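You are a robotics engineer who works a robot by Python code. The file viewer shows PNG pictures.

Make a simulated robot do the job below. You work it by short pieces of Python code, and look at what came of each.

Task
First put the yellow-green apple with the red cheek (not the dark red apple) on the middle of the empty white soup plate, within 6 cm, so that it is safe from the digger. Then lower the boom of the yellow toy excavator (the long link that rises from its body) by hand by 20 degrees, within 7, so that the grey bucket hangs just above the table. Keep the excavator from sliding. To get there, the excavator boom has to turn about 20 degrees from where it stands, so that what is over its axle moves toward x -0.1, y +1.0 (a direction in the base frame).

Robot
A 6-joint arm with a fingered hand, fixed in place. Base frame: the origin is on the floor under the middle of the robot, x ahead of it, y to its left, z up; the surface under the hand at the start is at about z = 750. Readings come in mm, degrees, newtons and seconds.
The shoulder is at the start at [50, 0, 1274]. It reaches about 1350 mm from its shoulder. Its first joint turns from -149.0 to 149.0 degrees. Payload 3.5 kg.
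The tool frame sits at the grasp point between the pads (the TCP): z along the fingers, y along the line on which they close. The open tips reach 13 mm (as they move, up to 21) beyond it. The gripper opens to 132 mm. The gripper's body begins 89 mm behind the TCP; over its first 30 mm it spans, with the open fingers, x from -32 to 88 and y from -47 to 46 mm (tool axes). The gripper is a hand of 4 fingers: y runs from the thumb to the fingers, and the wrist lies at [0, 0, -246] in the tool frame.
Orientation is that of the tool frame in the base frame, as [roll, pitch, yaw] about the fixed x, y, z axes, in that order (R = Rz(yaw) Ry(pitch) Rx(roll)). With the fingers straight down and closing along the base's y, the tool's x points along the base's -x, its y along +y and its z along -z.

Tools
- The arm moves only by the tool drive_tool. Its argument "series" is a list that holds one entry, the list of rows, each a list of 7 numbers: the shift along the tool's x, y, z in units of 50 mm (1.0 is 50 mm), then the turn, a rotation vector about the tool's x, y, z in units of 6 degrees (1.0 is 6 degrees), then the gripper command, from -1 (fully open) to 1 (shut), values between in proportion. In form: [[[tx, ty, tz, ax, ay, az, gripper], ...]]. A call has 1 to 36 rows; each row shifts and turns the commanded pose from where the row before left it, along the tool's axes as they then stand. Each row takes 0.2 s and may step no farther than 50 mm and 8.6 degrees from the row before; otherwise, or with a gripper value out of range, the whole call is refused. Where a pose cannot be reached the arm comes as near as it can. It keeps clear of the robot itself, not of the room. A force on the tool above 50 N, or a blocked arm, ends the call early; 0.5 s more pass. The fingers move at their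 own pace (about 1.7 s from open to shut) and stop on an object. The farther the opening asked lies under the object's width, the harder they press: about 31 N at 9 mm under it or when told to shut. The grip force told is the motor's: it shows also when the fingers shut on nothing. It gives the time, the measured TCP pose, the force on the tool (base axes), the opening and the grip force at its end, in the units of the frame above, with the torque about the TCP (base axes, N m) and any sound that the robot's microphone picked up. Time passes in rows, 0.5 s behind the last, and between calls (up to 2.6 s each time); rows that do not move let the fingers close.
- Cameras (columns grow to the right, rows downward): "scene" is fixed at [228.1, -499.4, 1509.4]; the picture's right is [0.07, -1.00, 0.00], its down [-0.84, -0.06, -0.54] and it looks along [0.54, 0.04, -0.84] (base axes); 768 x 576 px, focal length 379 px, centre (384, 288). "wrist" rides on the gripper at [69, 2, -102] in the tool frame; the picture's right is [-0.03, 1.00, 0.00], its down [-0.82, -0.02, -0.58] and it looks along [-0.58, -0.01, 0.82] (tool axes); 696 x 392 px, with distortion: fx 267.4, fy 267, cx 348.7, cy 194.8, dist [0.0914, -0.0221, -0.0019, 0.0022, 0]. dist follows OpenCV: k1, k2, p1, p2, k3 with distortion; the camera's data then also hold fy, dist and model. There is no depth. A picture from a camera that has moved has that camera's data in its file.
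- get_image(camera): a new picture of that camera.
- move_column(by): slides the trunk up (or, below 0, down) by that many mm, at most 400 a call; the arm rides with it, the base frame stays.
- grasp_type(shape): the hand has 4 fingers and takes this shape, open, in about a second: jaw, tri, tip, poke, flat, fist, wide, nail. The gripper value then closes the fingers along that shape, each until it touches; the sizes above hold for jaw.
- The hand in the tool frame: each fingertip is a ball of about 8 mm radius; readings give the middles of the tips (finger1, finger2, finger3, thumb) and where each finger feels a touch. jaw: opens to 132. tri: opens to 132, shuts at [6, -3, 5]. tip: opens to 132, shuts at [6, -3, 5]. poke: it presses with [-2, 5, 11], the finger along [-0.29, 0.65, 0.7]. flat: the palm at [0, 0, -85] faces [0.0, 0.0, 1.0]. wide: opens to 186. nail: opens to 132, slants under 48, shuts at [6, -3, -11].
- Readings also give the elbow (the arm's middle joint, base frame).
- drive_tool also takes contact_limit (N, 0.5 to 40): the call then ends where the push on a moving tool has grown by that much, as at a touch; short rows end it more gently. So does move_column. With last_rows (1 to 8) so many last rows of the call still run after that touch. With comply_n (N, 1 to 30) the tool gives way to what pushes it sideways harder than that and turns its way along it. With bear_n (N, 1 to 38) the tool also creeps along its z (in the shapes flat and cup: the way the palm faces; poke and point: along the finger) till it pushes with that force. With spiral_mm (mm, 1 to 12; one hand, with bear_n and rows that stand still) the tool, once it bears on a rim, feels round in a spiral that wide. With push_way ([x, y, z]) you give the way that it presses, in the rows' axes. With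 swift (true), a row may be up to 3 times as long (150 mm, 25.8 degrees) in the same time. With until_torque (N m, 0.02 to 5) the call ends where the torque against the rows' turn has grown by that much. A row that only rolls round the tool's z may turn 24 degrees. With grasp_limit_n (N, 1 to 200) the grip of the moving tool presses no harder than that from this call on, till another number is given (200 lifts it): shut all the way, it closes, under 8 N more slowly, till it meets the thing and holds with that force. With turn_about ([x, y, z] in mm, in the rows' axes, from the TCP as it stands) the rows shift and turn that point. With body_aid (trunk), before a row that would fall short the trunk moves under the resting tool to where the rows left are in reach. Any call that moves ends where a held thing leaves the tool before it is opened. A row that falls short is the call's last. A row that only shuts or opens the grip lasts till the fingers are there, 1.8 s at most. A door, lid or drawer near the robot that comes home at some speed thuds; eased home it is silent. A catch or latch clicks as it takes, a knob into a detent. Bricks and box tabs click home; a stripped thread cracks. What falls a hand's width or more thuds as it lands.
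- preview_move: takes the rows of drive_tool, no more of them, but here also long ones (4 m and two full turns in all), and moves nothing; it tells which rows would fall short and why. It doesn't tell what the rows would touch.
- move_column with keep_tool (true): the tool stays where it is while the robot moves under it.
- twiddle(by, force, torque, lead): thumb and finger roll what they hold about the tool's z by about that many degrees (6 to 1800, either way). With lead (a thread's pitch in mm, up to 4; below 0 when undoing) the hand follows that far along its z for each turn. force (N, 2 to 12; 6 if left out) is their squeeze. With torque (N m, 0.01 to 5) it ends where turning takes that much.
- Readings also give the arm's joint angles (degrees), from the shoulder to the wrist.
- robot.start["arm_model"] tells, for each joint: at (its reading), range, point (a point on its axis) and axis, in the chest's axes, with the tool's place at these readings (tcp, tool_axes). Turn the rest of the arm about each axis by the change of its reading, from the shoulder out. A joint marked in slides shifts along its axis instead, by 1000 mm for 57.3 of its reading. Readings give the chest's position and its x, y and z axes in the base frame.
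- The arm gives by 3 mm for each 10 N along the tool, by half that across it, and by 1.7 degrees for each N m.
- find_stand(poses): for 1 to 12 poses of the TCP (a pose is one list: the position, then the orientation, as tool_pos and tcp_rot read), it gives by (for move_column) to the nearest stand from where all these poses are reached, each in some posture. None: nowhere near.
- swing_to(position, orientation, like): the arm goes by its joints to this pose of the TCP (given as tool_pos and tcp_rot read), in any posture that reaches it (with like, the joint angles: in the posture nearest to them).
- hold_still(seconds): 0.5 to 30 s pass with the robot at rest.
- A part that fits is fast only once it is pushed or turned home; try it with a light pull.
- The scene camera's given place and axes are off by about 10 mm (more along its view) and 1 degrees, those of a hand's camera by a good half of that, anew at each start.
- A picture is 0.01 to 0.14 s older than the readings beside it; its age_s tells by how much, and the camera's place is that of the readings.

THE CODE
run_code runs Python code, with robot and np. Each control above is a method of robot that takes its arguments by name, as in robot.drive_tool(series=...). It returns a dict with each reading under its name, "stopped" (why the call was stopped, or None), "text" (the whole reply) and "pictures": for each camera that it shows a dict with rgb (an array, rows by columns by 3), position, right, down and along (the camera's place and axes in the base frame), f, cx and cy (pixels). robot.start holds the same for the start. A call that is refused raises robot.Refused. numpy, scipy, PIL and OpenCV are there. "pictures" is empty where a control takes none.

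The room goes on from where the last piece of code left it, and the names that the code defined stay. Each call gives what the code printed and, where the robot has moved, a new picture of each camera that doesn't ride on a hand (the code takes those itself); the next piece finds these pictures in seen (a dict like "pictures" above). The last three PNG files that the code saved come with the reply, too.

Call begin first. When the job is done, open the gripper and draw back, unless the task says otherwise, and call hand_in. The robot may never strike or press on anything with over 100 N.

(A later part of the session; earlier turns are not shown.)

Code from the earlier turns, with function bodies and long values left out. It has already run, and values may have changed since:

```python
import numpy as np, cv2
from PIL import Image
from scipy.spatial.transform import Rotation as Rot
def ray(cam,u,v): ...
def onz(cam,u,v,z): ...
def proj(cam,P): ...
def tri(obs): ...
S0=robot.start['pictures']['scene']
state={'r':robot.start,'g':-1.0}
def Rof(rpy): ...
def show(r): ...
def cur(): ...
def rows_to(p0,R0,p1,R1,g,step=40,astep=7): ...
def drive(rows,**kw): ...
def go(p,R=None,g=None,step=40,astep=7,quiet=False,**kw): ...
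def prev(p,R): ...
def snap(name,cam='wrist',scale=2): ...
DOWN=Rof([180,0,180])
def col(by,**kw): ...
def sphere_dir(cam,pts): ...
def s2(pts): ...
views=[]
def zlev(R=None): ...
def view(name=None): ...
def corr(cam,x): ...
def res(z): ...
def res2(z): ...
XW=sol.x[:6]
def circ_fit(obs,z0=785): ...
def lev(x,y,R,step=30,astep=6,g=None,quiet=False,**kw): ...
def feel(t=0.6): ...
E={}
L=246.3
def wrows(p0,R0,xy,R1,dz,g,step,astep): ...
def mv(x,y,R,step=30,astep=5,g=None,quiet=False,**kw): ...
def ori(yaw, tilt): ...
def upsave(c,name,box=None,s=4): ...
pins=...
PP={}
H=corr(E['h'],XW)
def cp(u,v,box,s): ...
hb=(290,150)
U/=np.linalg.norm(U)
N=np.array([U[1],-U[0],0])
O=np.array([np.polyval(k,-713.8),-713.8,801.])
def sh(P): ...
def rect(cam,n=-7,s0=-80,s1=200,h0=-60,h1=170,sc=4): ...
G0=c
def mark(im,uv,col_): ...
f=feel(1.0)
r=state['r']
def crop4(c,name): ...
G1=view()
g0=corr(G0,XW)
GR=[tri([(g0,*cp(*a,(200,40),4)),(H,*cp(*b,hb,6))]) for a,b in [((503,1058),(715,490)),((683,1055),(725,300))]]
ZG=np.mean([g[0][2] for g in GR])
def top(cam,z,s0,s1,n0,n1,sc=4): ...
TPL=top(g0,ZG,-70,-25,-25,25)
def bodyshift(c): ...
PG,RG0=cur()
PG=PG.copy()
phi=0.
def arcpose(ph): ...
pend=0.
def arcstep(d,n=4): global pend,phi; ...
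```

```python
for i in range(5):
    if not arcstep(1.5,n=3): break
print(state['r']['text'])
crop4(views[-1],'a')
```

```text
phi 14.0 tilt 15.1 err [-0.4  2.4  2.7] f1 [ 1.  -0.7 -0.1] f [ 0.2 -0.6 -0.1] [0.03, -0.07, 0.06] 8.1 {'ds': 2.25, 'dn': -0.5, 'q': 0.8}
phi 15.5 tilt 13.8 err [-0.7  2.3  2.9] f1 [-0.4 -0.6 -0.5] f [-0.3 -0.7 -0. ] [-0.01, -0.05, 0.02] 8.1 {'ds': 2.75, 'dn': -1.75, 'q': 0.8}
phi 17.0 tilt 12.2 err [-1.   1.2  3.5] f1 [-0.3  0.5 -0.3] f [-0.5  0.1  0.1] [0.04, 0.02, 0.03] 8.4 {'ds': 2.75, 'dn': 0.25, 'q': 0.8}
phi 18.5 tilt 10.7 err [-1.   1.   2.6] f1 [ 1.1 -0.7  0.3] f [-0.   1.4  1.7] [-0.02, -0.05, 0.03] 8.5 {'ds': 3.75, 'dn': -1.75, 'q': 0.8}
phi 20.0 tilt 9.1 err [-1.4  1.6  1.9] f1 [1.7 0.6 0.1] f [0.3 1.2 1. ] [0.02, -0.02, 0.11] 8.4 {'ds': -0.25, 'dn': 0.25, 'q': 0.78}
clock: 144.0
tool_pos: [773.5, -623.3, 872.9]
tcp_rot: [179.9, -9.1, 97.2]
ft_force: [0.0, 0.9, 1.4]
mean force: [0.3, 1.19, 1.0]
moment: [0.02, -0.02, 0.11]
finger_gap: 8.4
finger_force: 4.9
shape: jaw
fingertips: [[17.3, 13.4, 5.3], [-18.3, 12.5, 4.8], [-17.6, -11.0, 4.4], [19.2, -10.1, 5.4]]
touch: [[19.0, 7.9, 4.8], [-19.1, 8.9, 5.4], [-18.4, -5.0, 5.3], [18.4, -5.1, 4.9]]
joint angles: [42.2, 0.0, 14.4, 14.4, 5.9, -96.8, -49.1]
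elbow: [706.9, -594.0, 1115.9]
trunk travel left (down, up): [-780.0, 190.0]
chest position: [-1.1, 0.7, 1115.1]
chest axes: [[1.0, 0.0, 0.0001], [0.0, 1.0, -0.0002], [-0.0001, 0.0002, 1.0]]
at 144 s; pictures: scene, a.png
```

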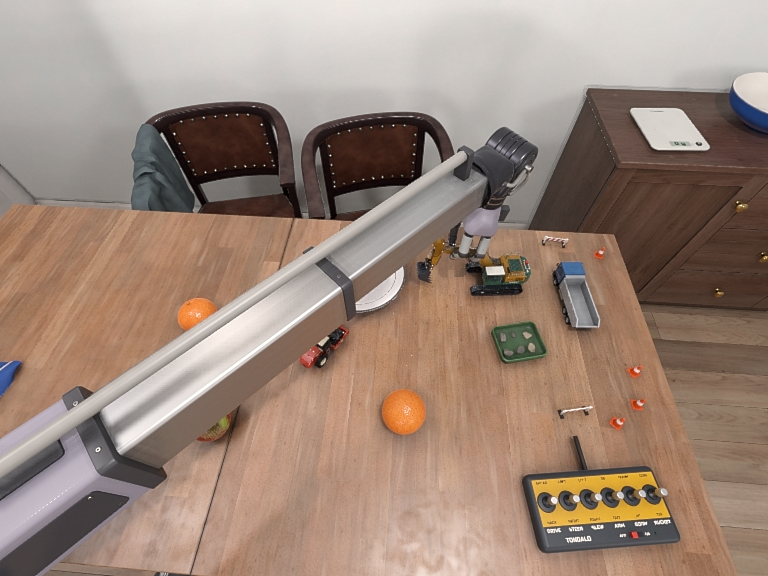

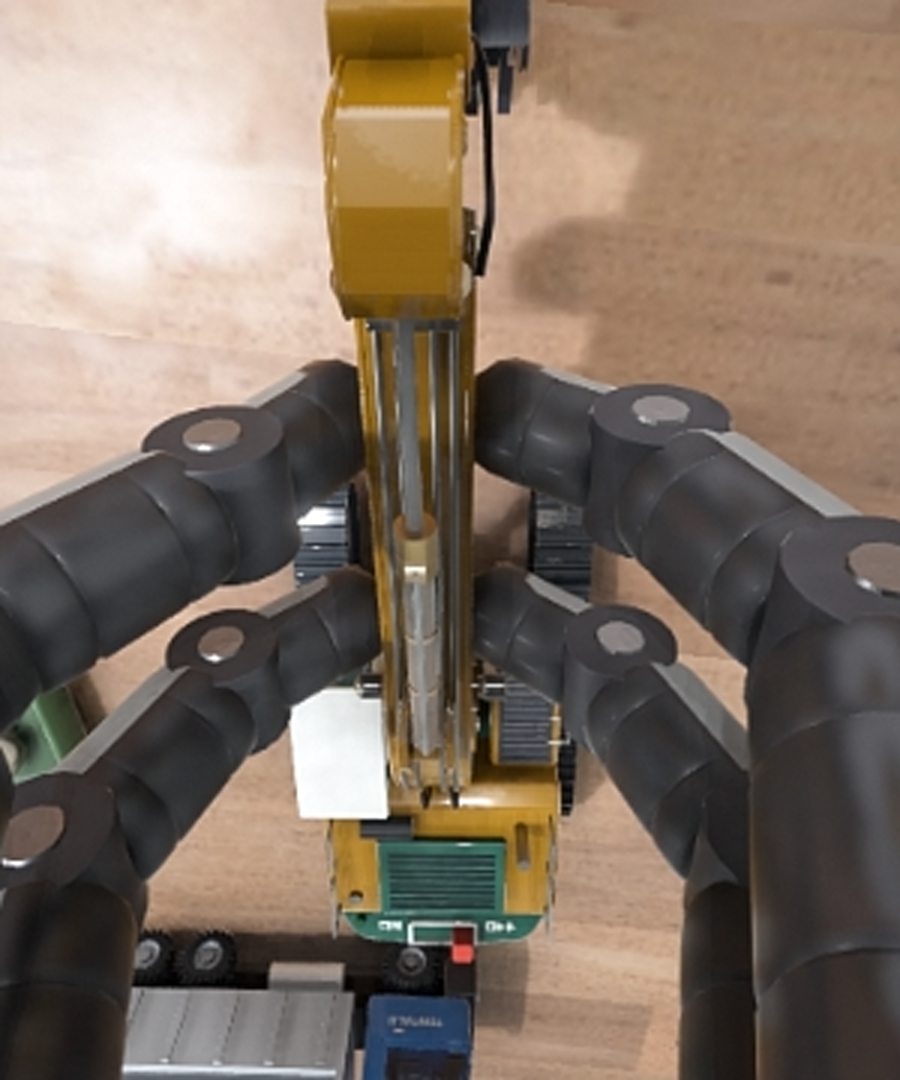

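```python
r=drive([[0,0,0,0,0,0,g] for g in [0.85,0.8,0.75,0.7,0.6,0.5,0.4,0.3,0.2,0.2,0.2]]); show(r)
c=view(); print(bodyshift(c)); crop4(c,'c')
r=col(110,contact_limit=4)
if not r['stopped']:
    r=mv(620,-630,ori(0,0),g=-1)
    r=mv(620,-630,ori(5,35))
    r=col(925-r['tool_pos'][2])
    E['c2']=view()
    r=col(-51)
    r=mv(690,-640,ori(5,35))
    E['d2']=view('a')
    r=mv(680,-572,ori(-15,35))
    E['e2']=view('b')
```

```text
{'stopped': None, 'tool_pos': [773.4, -623.7, 872.7], 'tcp_rot': [-180.0, -8.9, 97.1], 'ft_force': [-0.4, -0.2, 0.3], 'moment': [-0.01, 0.0, -0.02], 'finger_gap': 51.6, 'finger_force': 0.0, 'joint angles': [42.2, 0.0, 14.5, 14.5, 5.9, -96.8, -48.9]}
{'ds': 2.25, 'dn': -1.75, 'q': 0.77}
{'stopped': None, 'tool_pos': [773.3, -623.2, 981.7], 'tcp_rot': [-180.0, -8.9, 97.1], 'ft_force': [0.3, 0.0, -0.1], 'moment': [-0.02, 0.02, 0.01], 'finger_gap': 51.9, 'finger_force': 0.0, 'joint angles': [42.2, 0.0, 14.4, 14.4, 5.9, -96.8, -48.9]}
ok dz [-3, -2, -1, 0]
{'stopped': None, 'tool_pos': [620.3, -630.2, 979.1], 'tcp_rot': [-180.0, -0.3, -179.6], 'ft_force': [-0.3, -0.4, -0.5], 'moment': [0.02, -0.02, 0.01], 'finger_gap': 131.6, 'finger_force': 0.1, 'joint angles': [47.8, 0.0, 10.6, 10.6, -0.1, -90.1, -138.1]}
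ok dz [-4, -3, -2, -1, 0, 1, 2, 3, 4]
{'stopped': None, 'tool_pos': [619.5, -630.8, 1023.9], 'tcp_rot': [180.0, 34.9, -175.2], 'ft_force': [-0.5, -0.3, 0.4], 'moment': [-0.01, 0.01, 0.0], 'finger_gap': 131.6, 'finger_force': 0.0, 'joint angles': [56.3, 0.0, 8.4, 8.4, 31.5, -73.9, -155.5]}
{'stopped': None, 'tool_pos': [619.9, -629.8, 925.8], 'tcp_rot': [180.0, 34.9, -175.2], 'ft_force': [0.5, 0.3, 0.3], 'moment': [-0.03, 0.0, -0.03], 'finger_gap': 131.6, 'finger_force': 0.2, 'joint angles': [56.2, 0.0, 8.4, 8.4, 31.4, -73.9, -155.5]}
{'stopped': None, 'tool_pos': [621.0, -631.3, 872.9], 'tcp_rot': [179.9, 34.9, -175.2], 'ft_force': [-0.6, 0.8, -0.7], 'moment': [0.0, 0.02, -0.04], 'finger_gap': 131.6, 'finger_force': 0.2, 'joint angles': [56.2, 0.0, 8.4, 8.4, 31.5, -73.9, -155.5]}
ok dz [-3, -2, -1, 0, 1, 2]
{'stopped': None, 'tool_pos': [691.4, -641.0, 874.3], 'tcp_rot': [179.8, 35.4, -175.4], 'ft_force': [0.4, 0.0, -0.4], 'moment': [-0.02, -0.05, 0.01], 'finger_gap': 131.6, 'finger_force': 0.2, 'joint angles': [52.7, 0.0, 9.8, 9.8, 31.0, -71.8, -152.4]}
ok dz [-3, -2, -1, 0, 1, 2]
{'stopped': None, 'tool_pos': [677.7, -569.7, 874.9], 'tcp_rot': [-179.6, 34.8, 165.6], 'ft_force': [0.6, -0.2, -0.3], 'moment': [0.01, 0.0, 0.0], 'finger_gap': 131.6, 'finger_force': 0.0, 'joint angles': [47.4, 0.0, 7.0, 7.0, 20.4, -61.1, -128.1]}
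at 167 s; pictures: scene, c.png, a.png, b.png
```

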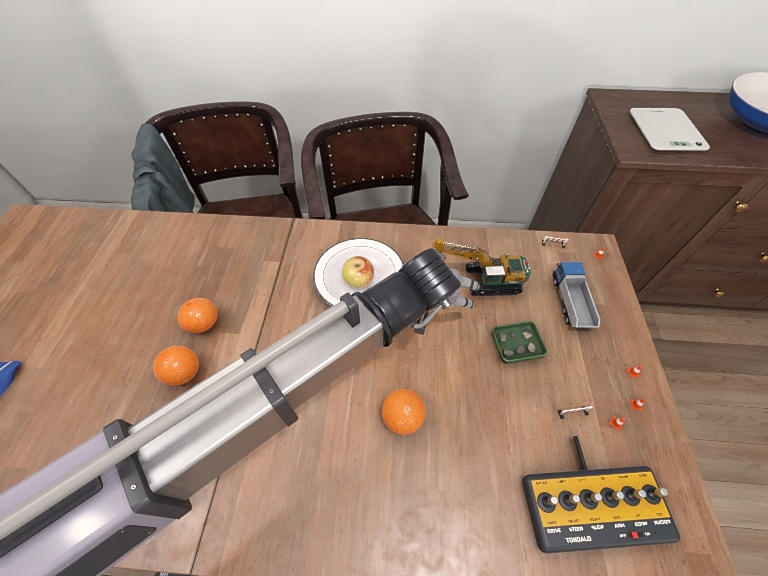

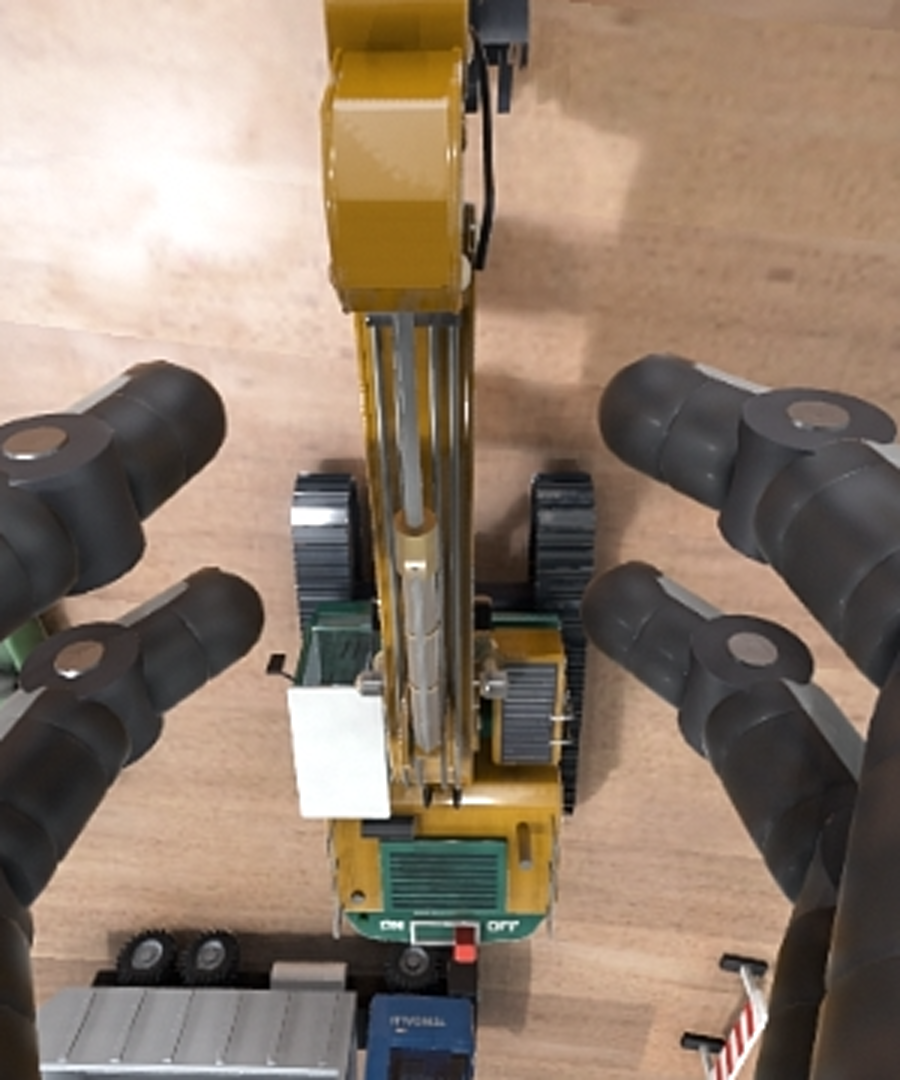

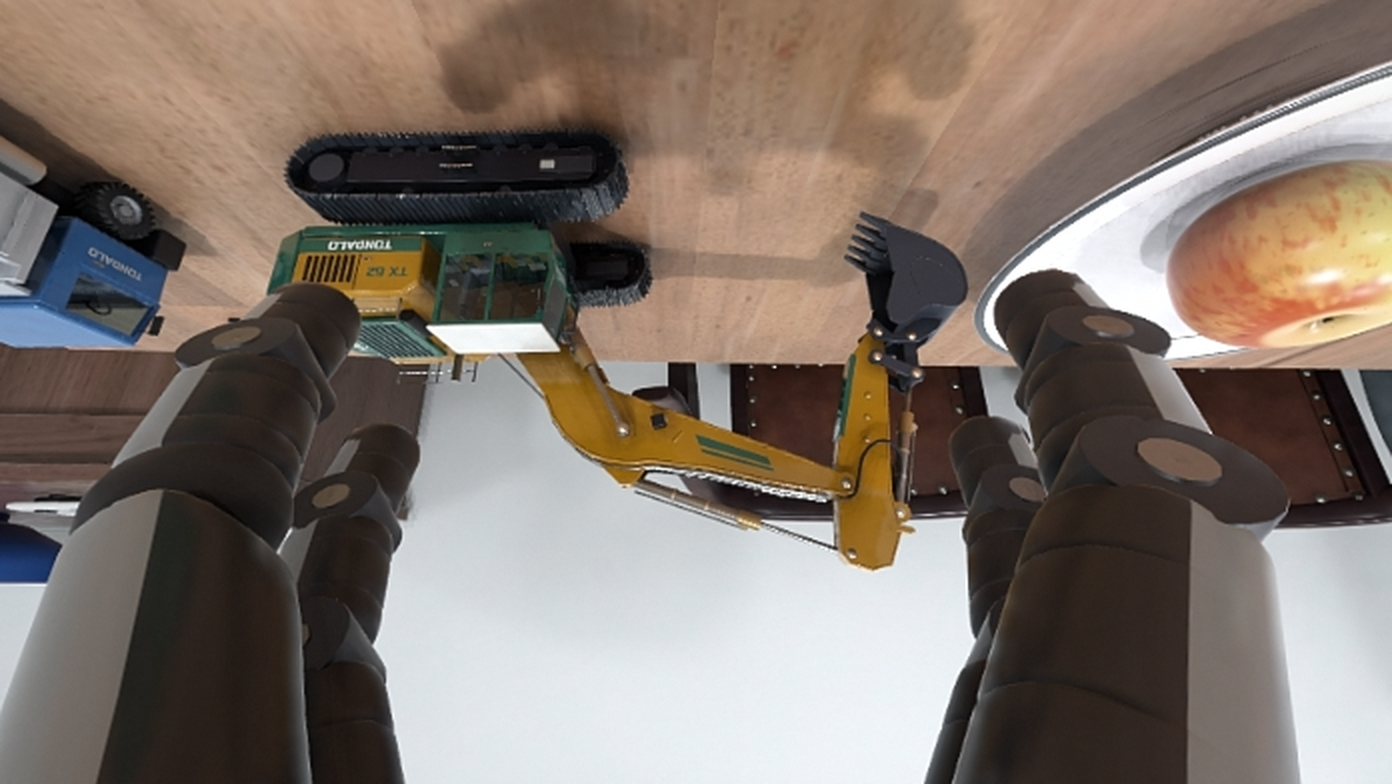

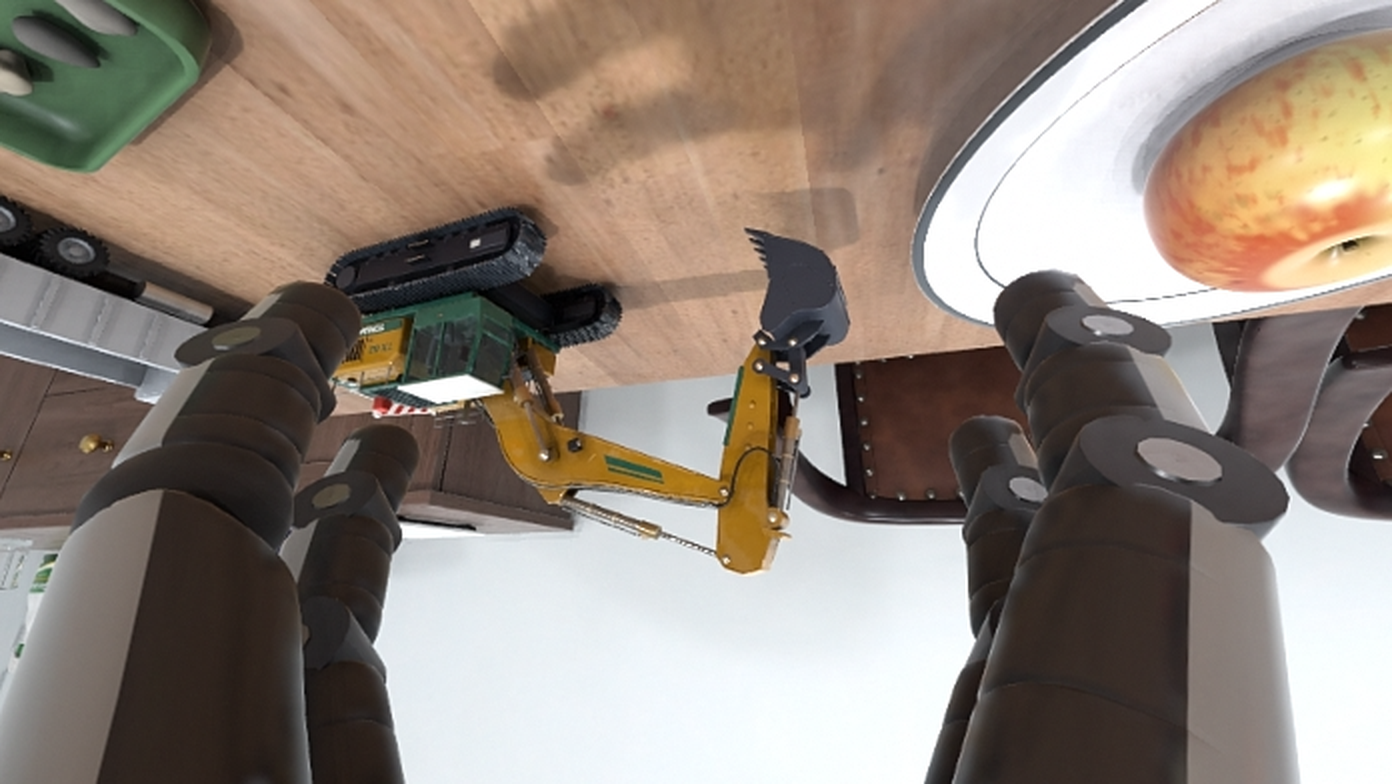

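```python
new=dict(A=((623,429),(543,455)),B=((846,483),(724,492)),C=((852,553),(727,560)),D=((876,330),(761,337)),tooth=((861,212),(745,228)),plate=((547,164),(475,243)),roofF=((542,323),(468,376)),roofB=((427,324),(398,389)))
def onn(cam,uv,n):
    o,d=ray(corr(cam,XW),*s2([uv])[0]); t=(n-(o-O)@N)/(d@N); return sh(o+t*d)[:2]
for j,k in enumerate('de'):
    a={};b={}
    for nme,v in new.items():
        n=sh(PP[nme])[2]; a[nme]=onn(E[k],pins[nme][k],n); b[nme]=onn(E[k+'2'],v[j],n)
    ang=lambda q,x,y: np.degrees(np.arctan2(*(q[y]-q[x])[::-1]))
    print(k,[(x+'-'+y,round(ang(b,x,y)-ang(a,x,y),1)) for x,y in [('A','B'),('C','D'),('D','tooth')]],'tooth z',b['tooth'][1]+801,'track shift',b['plate']-a['plate'],'cab',b['roofF']-a['roofF'])
r=col(120)
r=mv(600,-450,DOWN)
r=col(1027-r['tool_pos'][2])
r=mv(694,-88,DOWN)
feel(3)
S1=robot.get_image(camera='scene')['pictures']['scene']
box=(290,200,680,450)
both=np.vstack([np.array(Image.fromarray(s['rgb']).crop(box).resize((1170,750),Image.LANCZOS)) for s in (S0,S1)])
Image.fromarray(both).save('a.png')
Image.fromarray(cv2.absdiff(S0['rgb'],S1['rgb'])).save('b.png')
```

```text
d [('A-B', np.float64(-17.7)), ('C-D', np.float64(-20.1)), ('D-tooth', np.float64(-20.1))] tooth z 773.7127948281199 track shift [0.7 0.3] cab [ 0.9 -0.2]
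e [('A-B', np.float64(-18.9)), ('C-D', np.float64(-20.5)), ('D-tooth', np.float64(-20.0))] tooth z 774.8603441149099 track shift [-1.8  0.4] cab [-1.   0.9]
{'stopped': None, 'tool_pos': [677.1, -571.1, 995.1], 'tcp_rot': [-179.6, 34.9, 165.7], 'ft_force': [0.2, -0.4, 0.7], 'moment': [-0.02, -0.01, 0.02], 'finger_gap': 131.6, 'finger_force': 0.1, 'joint angles': [47.4, 0.0, 7.0, 7.0, 20.5, -61.1, -128.2]}
ok dz [-2, -1, 0, 1, 2]
{'stopped': None, 'tool_pos': [600.5, -446.6, 949.7], 'tcp_rot': [-179.8, 0.2, 179.8], 'ft_force': [0.0, 0.1, -1.4], 'moment': [0.02, -0.01, 0.0], 'finger_gap': 131.6, 'finger_force': 0.1, 'joint angles': [39.1, 0.0, 6.5, 6.5, -0.1, -89.7, -128.9]}
{'stopped': None, 'tool_pos': [599.7, -448.5, 1026.8], 'tcp_rot': [-179.8, 0.2, 179.8], 'ft_force': [0.2, 0.4, -0.7], 'moment': [0.01, 0.01, 0.02], 'finger_gap': 131.6, 'finger_force': 0.0, 'joint angles': [39.2, 0.0, 6.5, 6.5, 0.0, -89.8, -129.0]}
SHORT clock: 175.0
tool_pos: [674.9, -160.2, 1026.7]
tcp_rot: [179.8, 0.1, 179.7]
ft_force: [-0.2, 0.5, 0.4]
moment: [0.02, 0.0, -0.01]
finger_gap: 131.6
finger_force: 0.1
shape: jaw
fingertips: [[17.9, 74.1, 5.2], [-18.3, 73.5, 5.8], [-17.9, -74.3, 4.3], [18.4, -73.9, 4.6]]
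joint angles: [14.3, 0.0, 4.8, 4.8, 0.1, -89.9, -104.1]
elbow: [583.9, -133.9, 1272.7]
out of reach, approached as far as the arm can: row 12 (row 12: the arm can't take that pose from this posture; short by 19.0 mm and 0.0 degrees)
joints allow a turn about the tool's z of: [270.0, -60.0]
trunk travel left (down, up): [-938.0, 32.0]
chest position: [-0.2, 0.6, 1273.4]
chest axes: [[1.0, 0.0, 0.0], [0.0, 1.0, 0.0002], [0.0, -0.0002, 1.0]]
ok dz [-3, -2, -1]
{'stopped': None, 'tool_pos': [674.9, -160.2, 1026.7], 'tcp_rot': [179.8, 0.1, 179.7], 'ft_force': [-0.2, 0.5, 0.4], 'moment': [0.02, 0.0, -0.01], 'finger_gap': 131.6, 'finger_force': 0.1, 'joint angles': [14.3, 0.0, 4.8, 4.8, 0.1, -89.9, -104.1]}
at 178 s; pictures: scene, a.png, b.png
```

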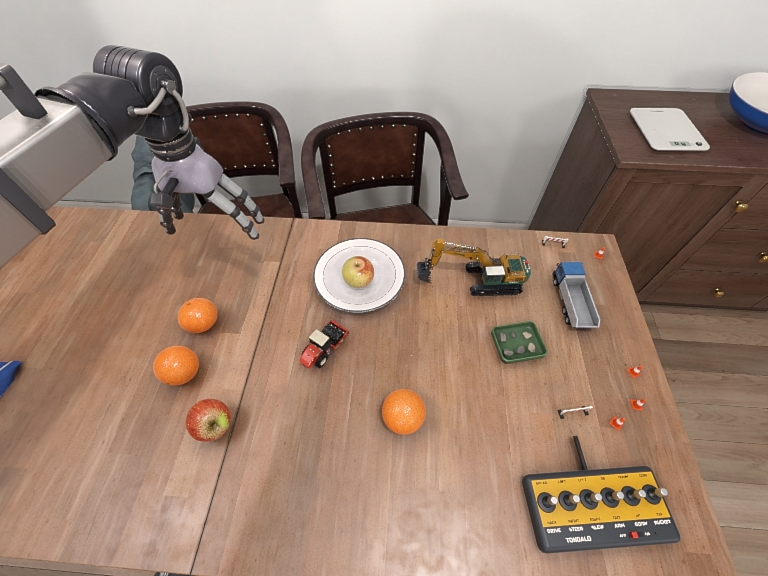

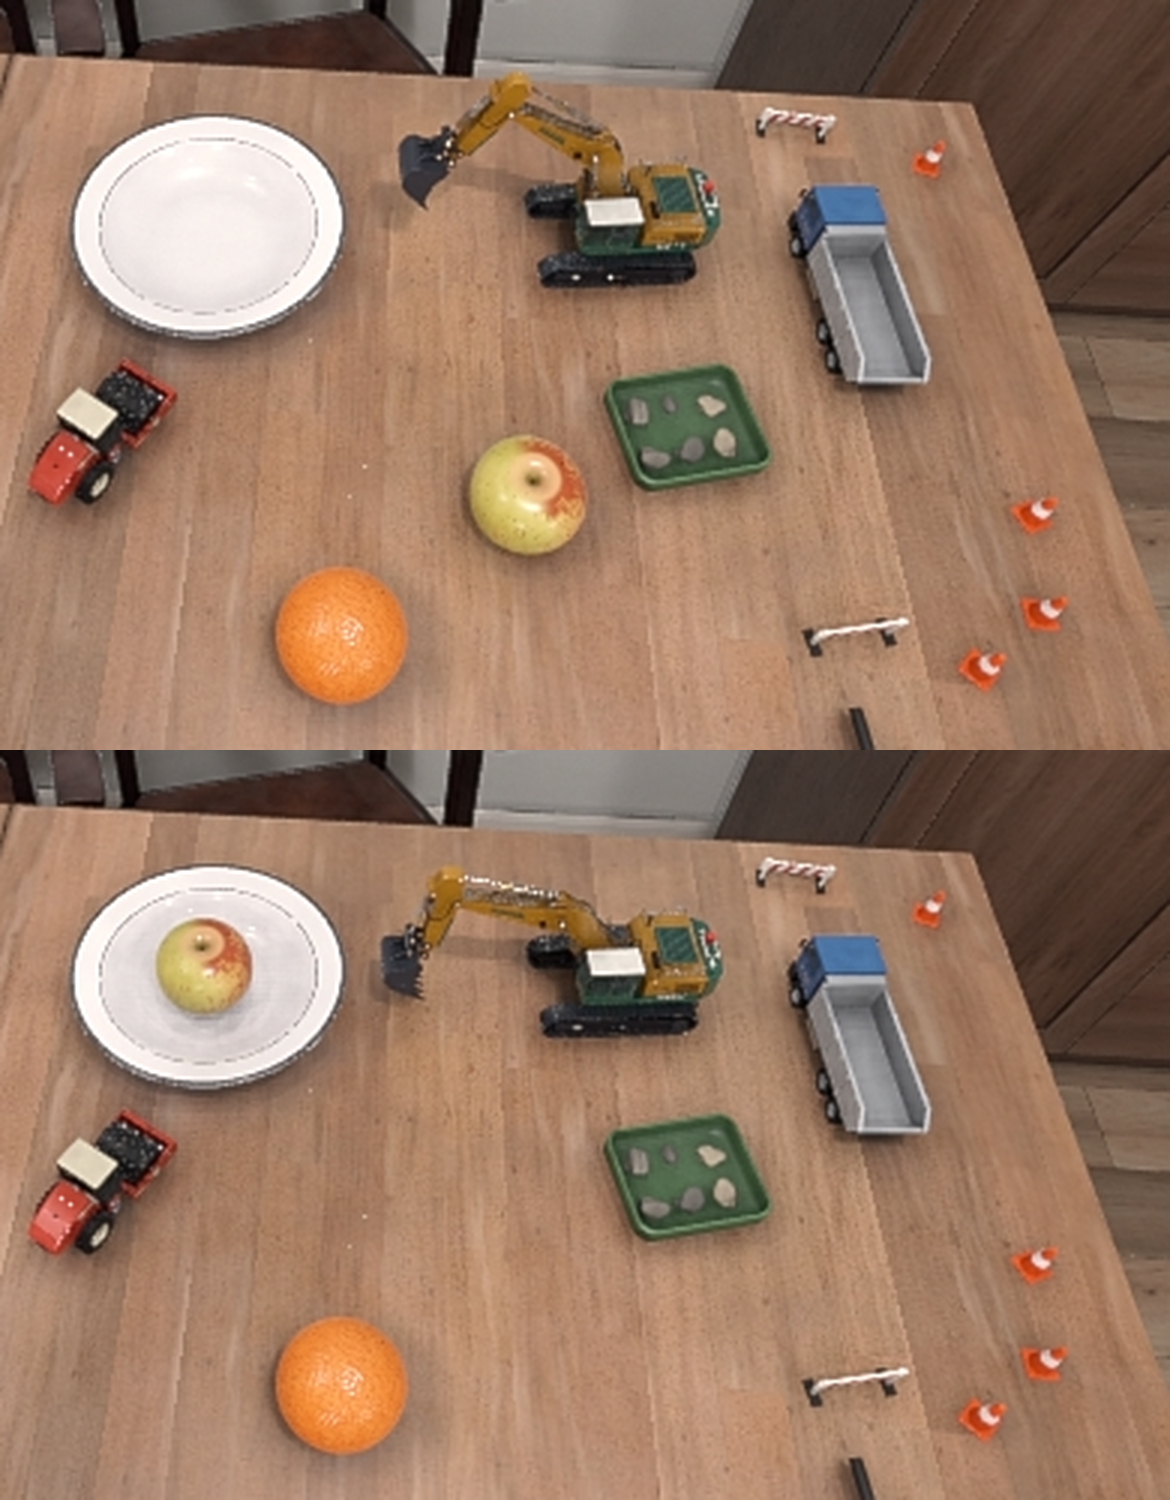

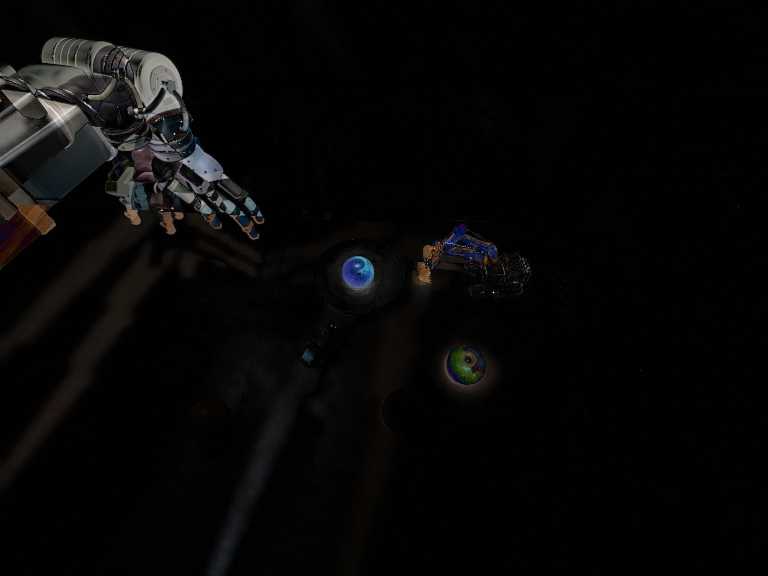

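Request:
hand_in()

```text
Handed in.
```

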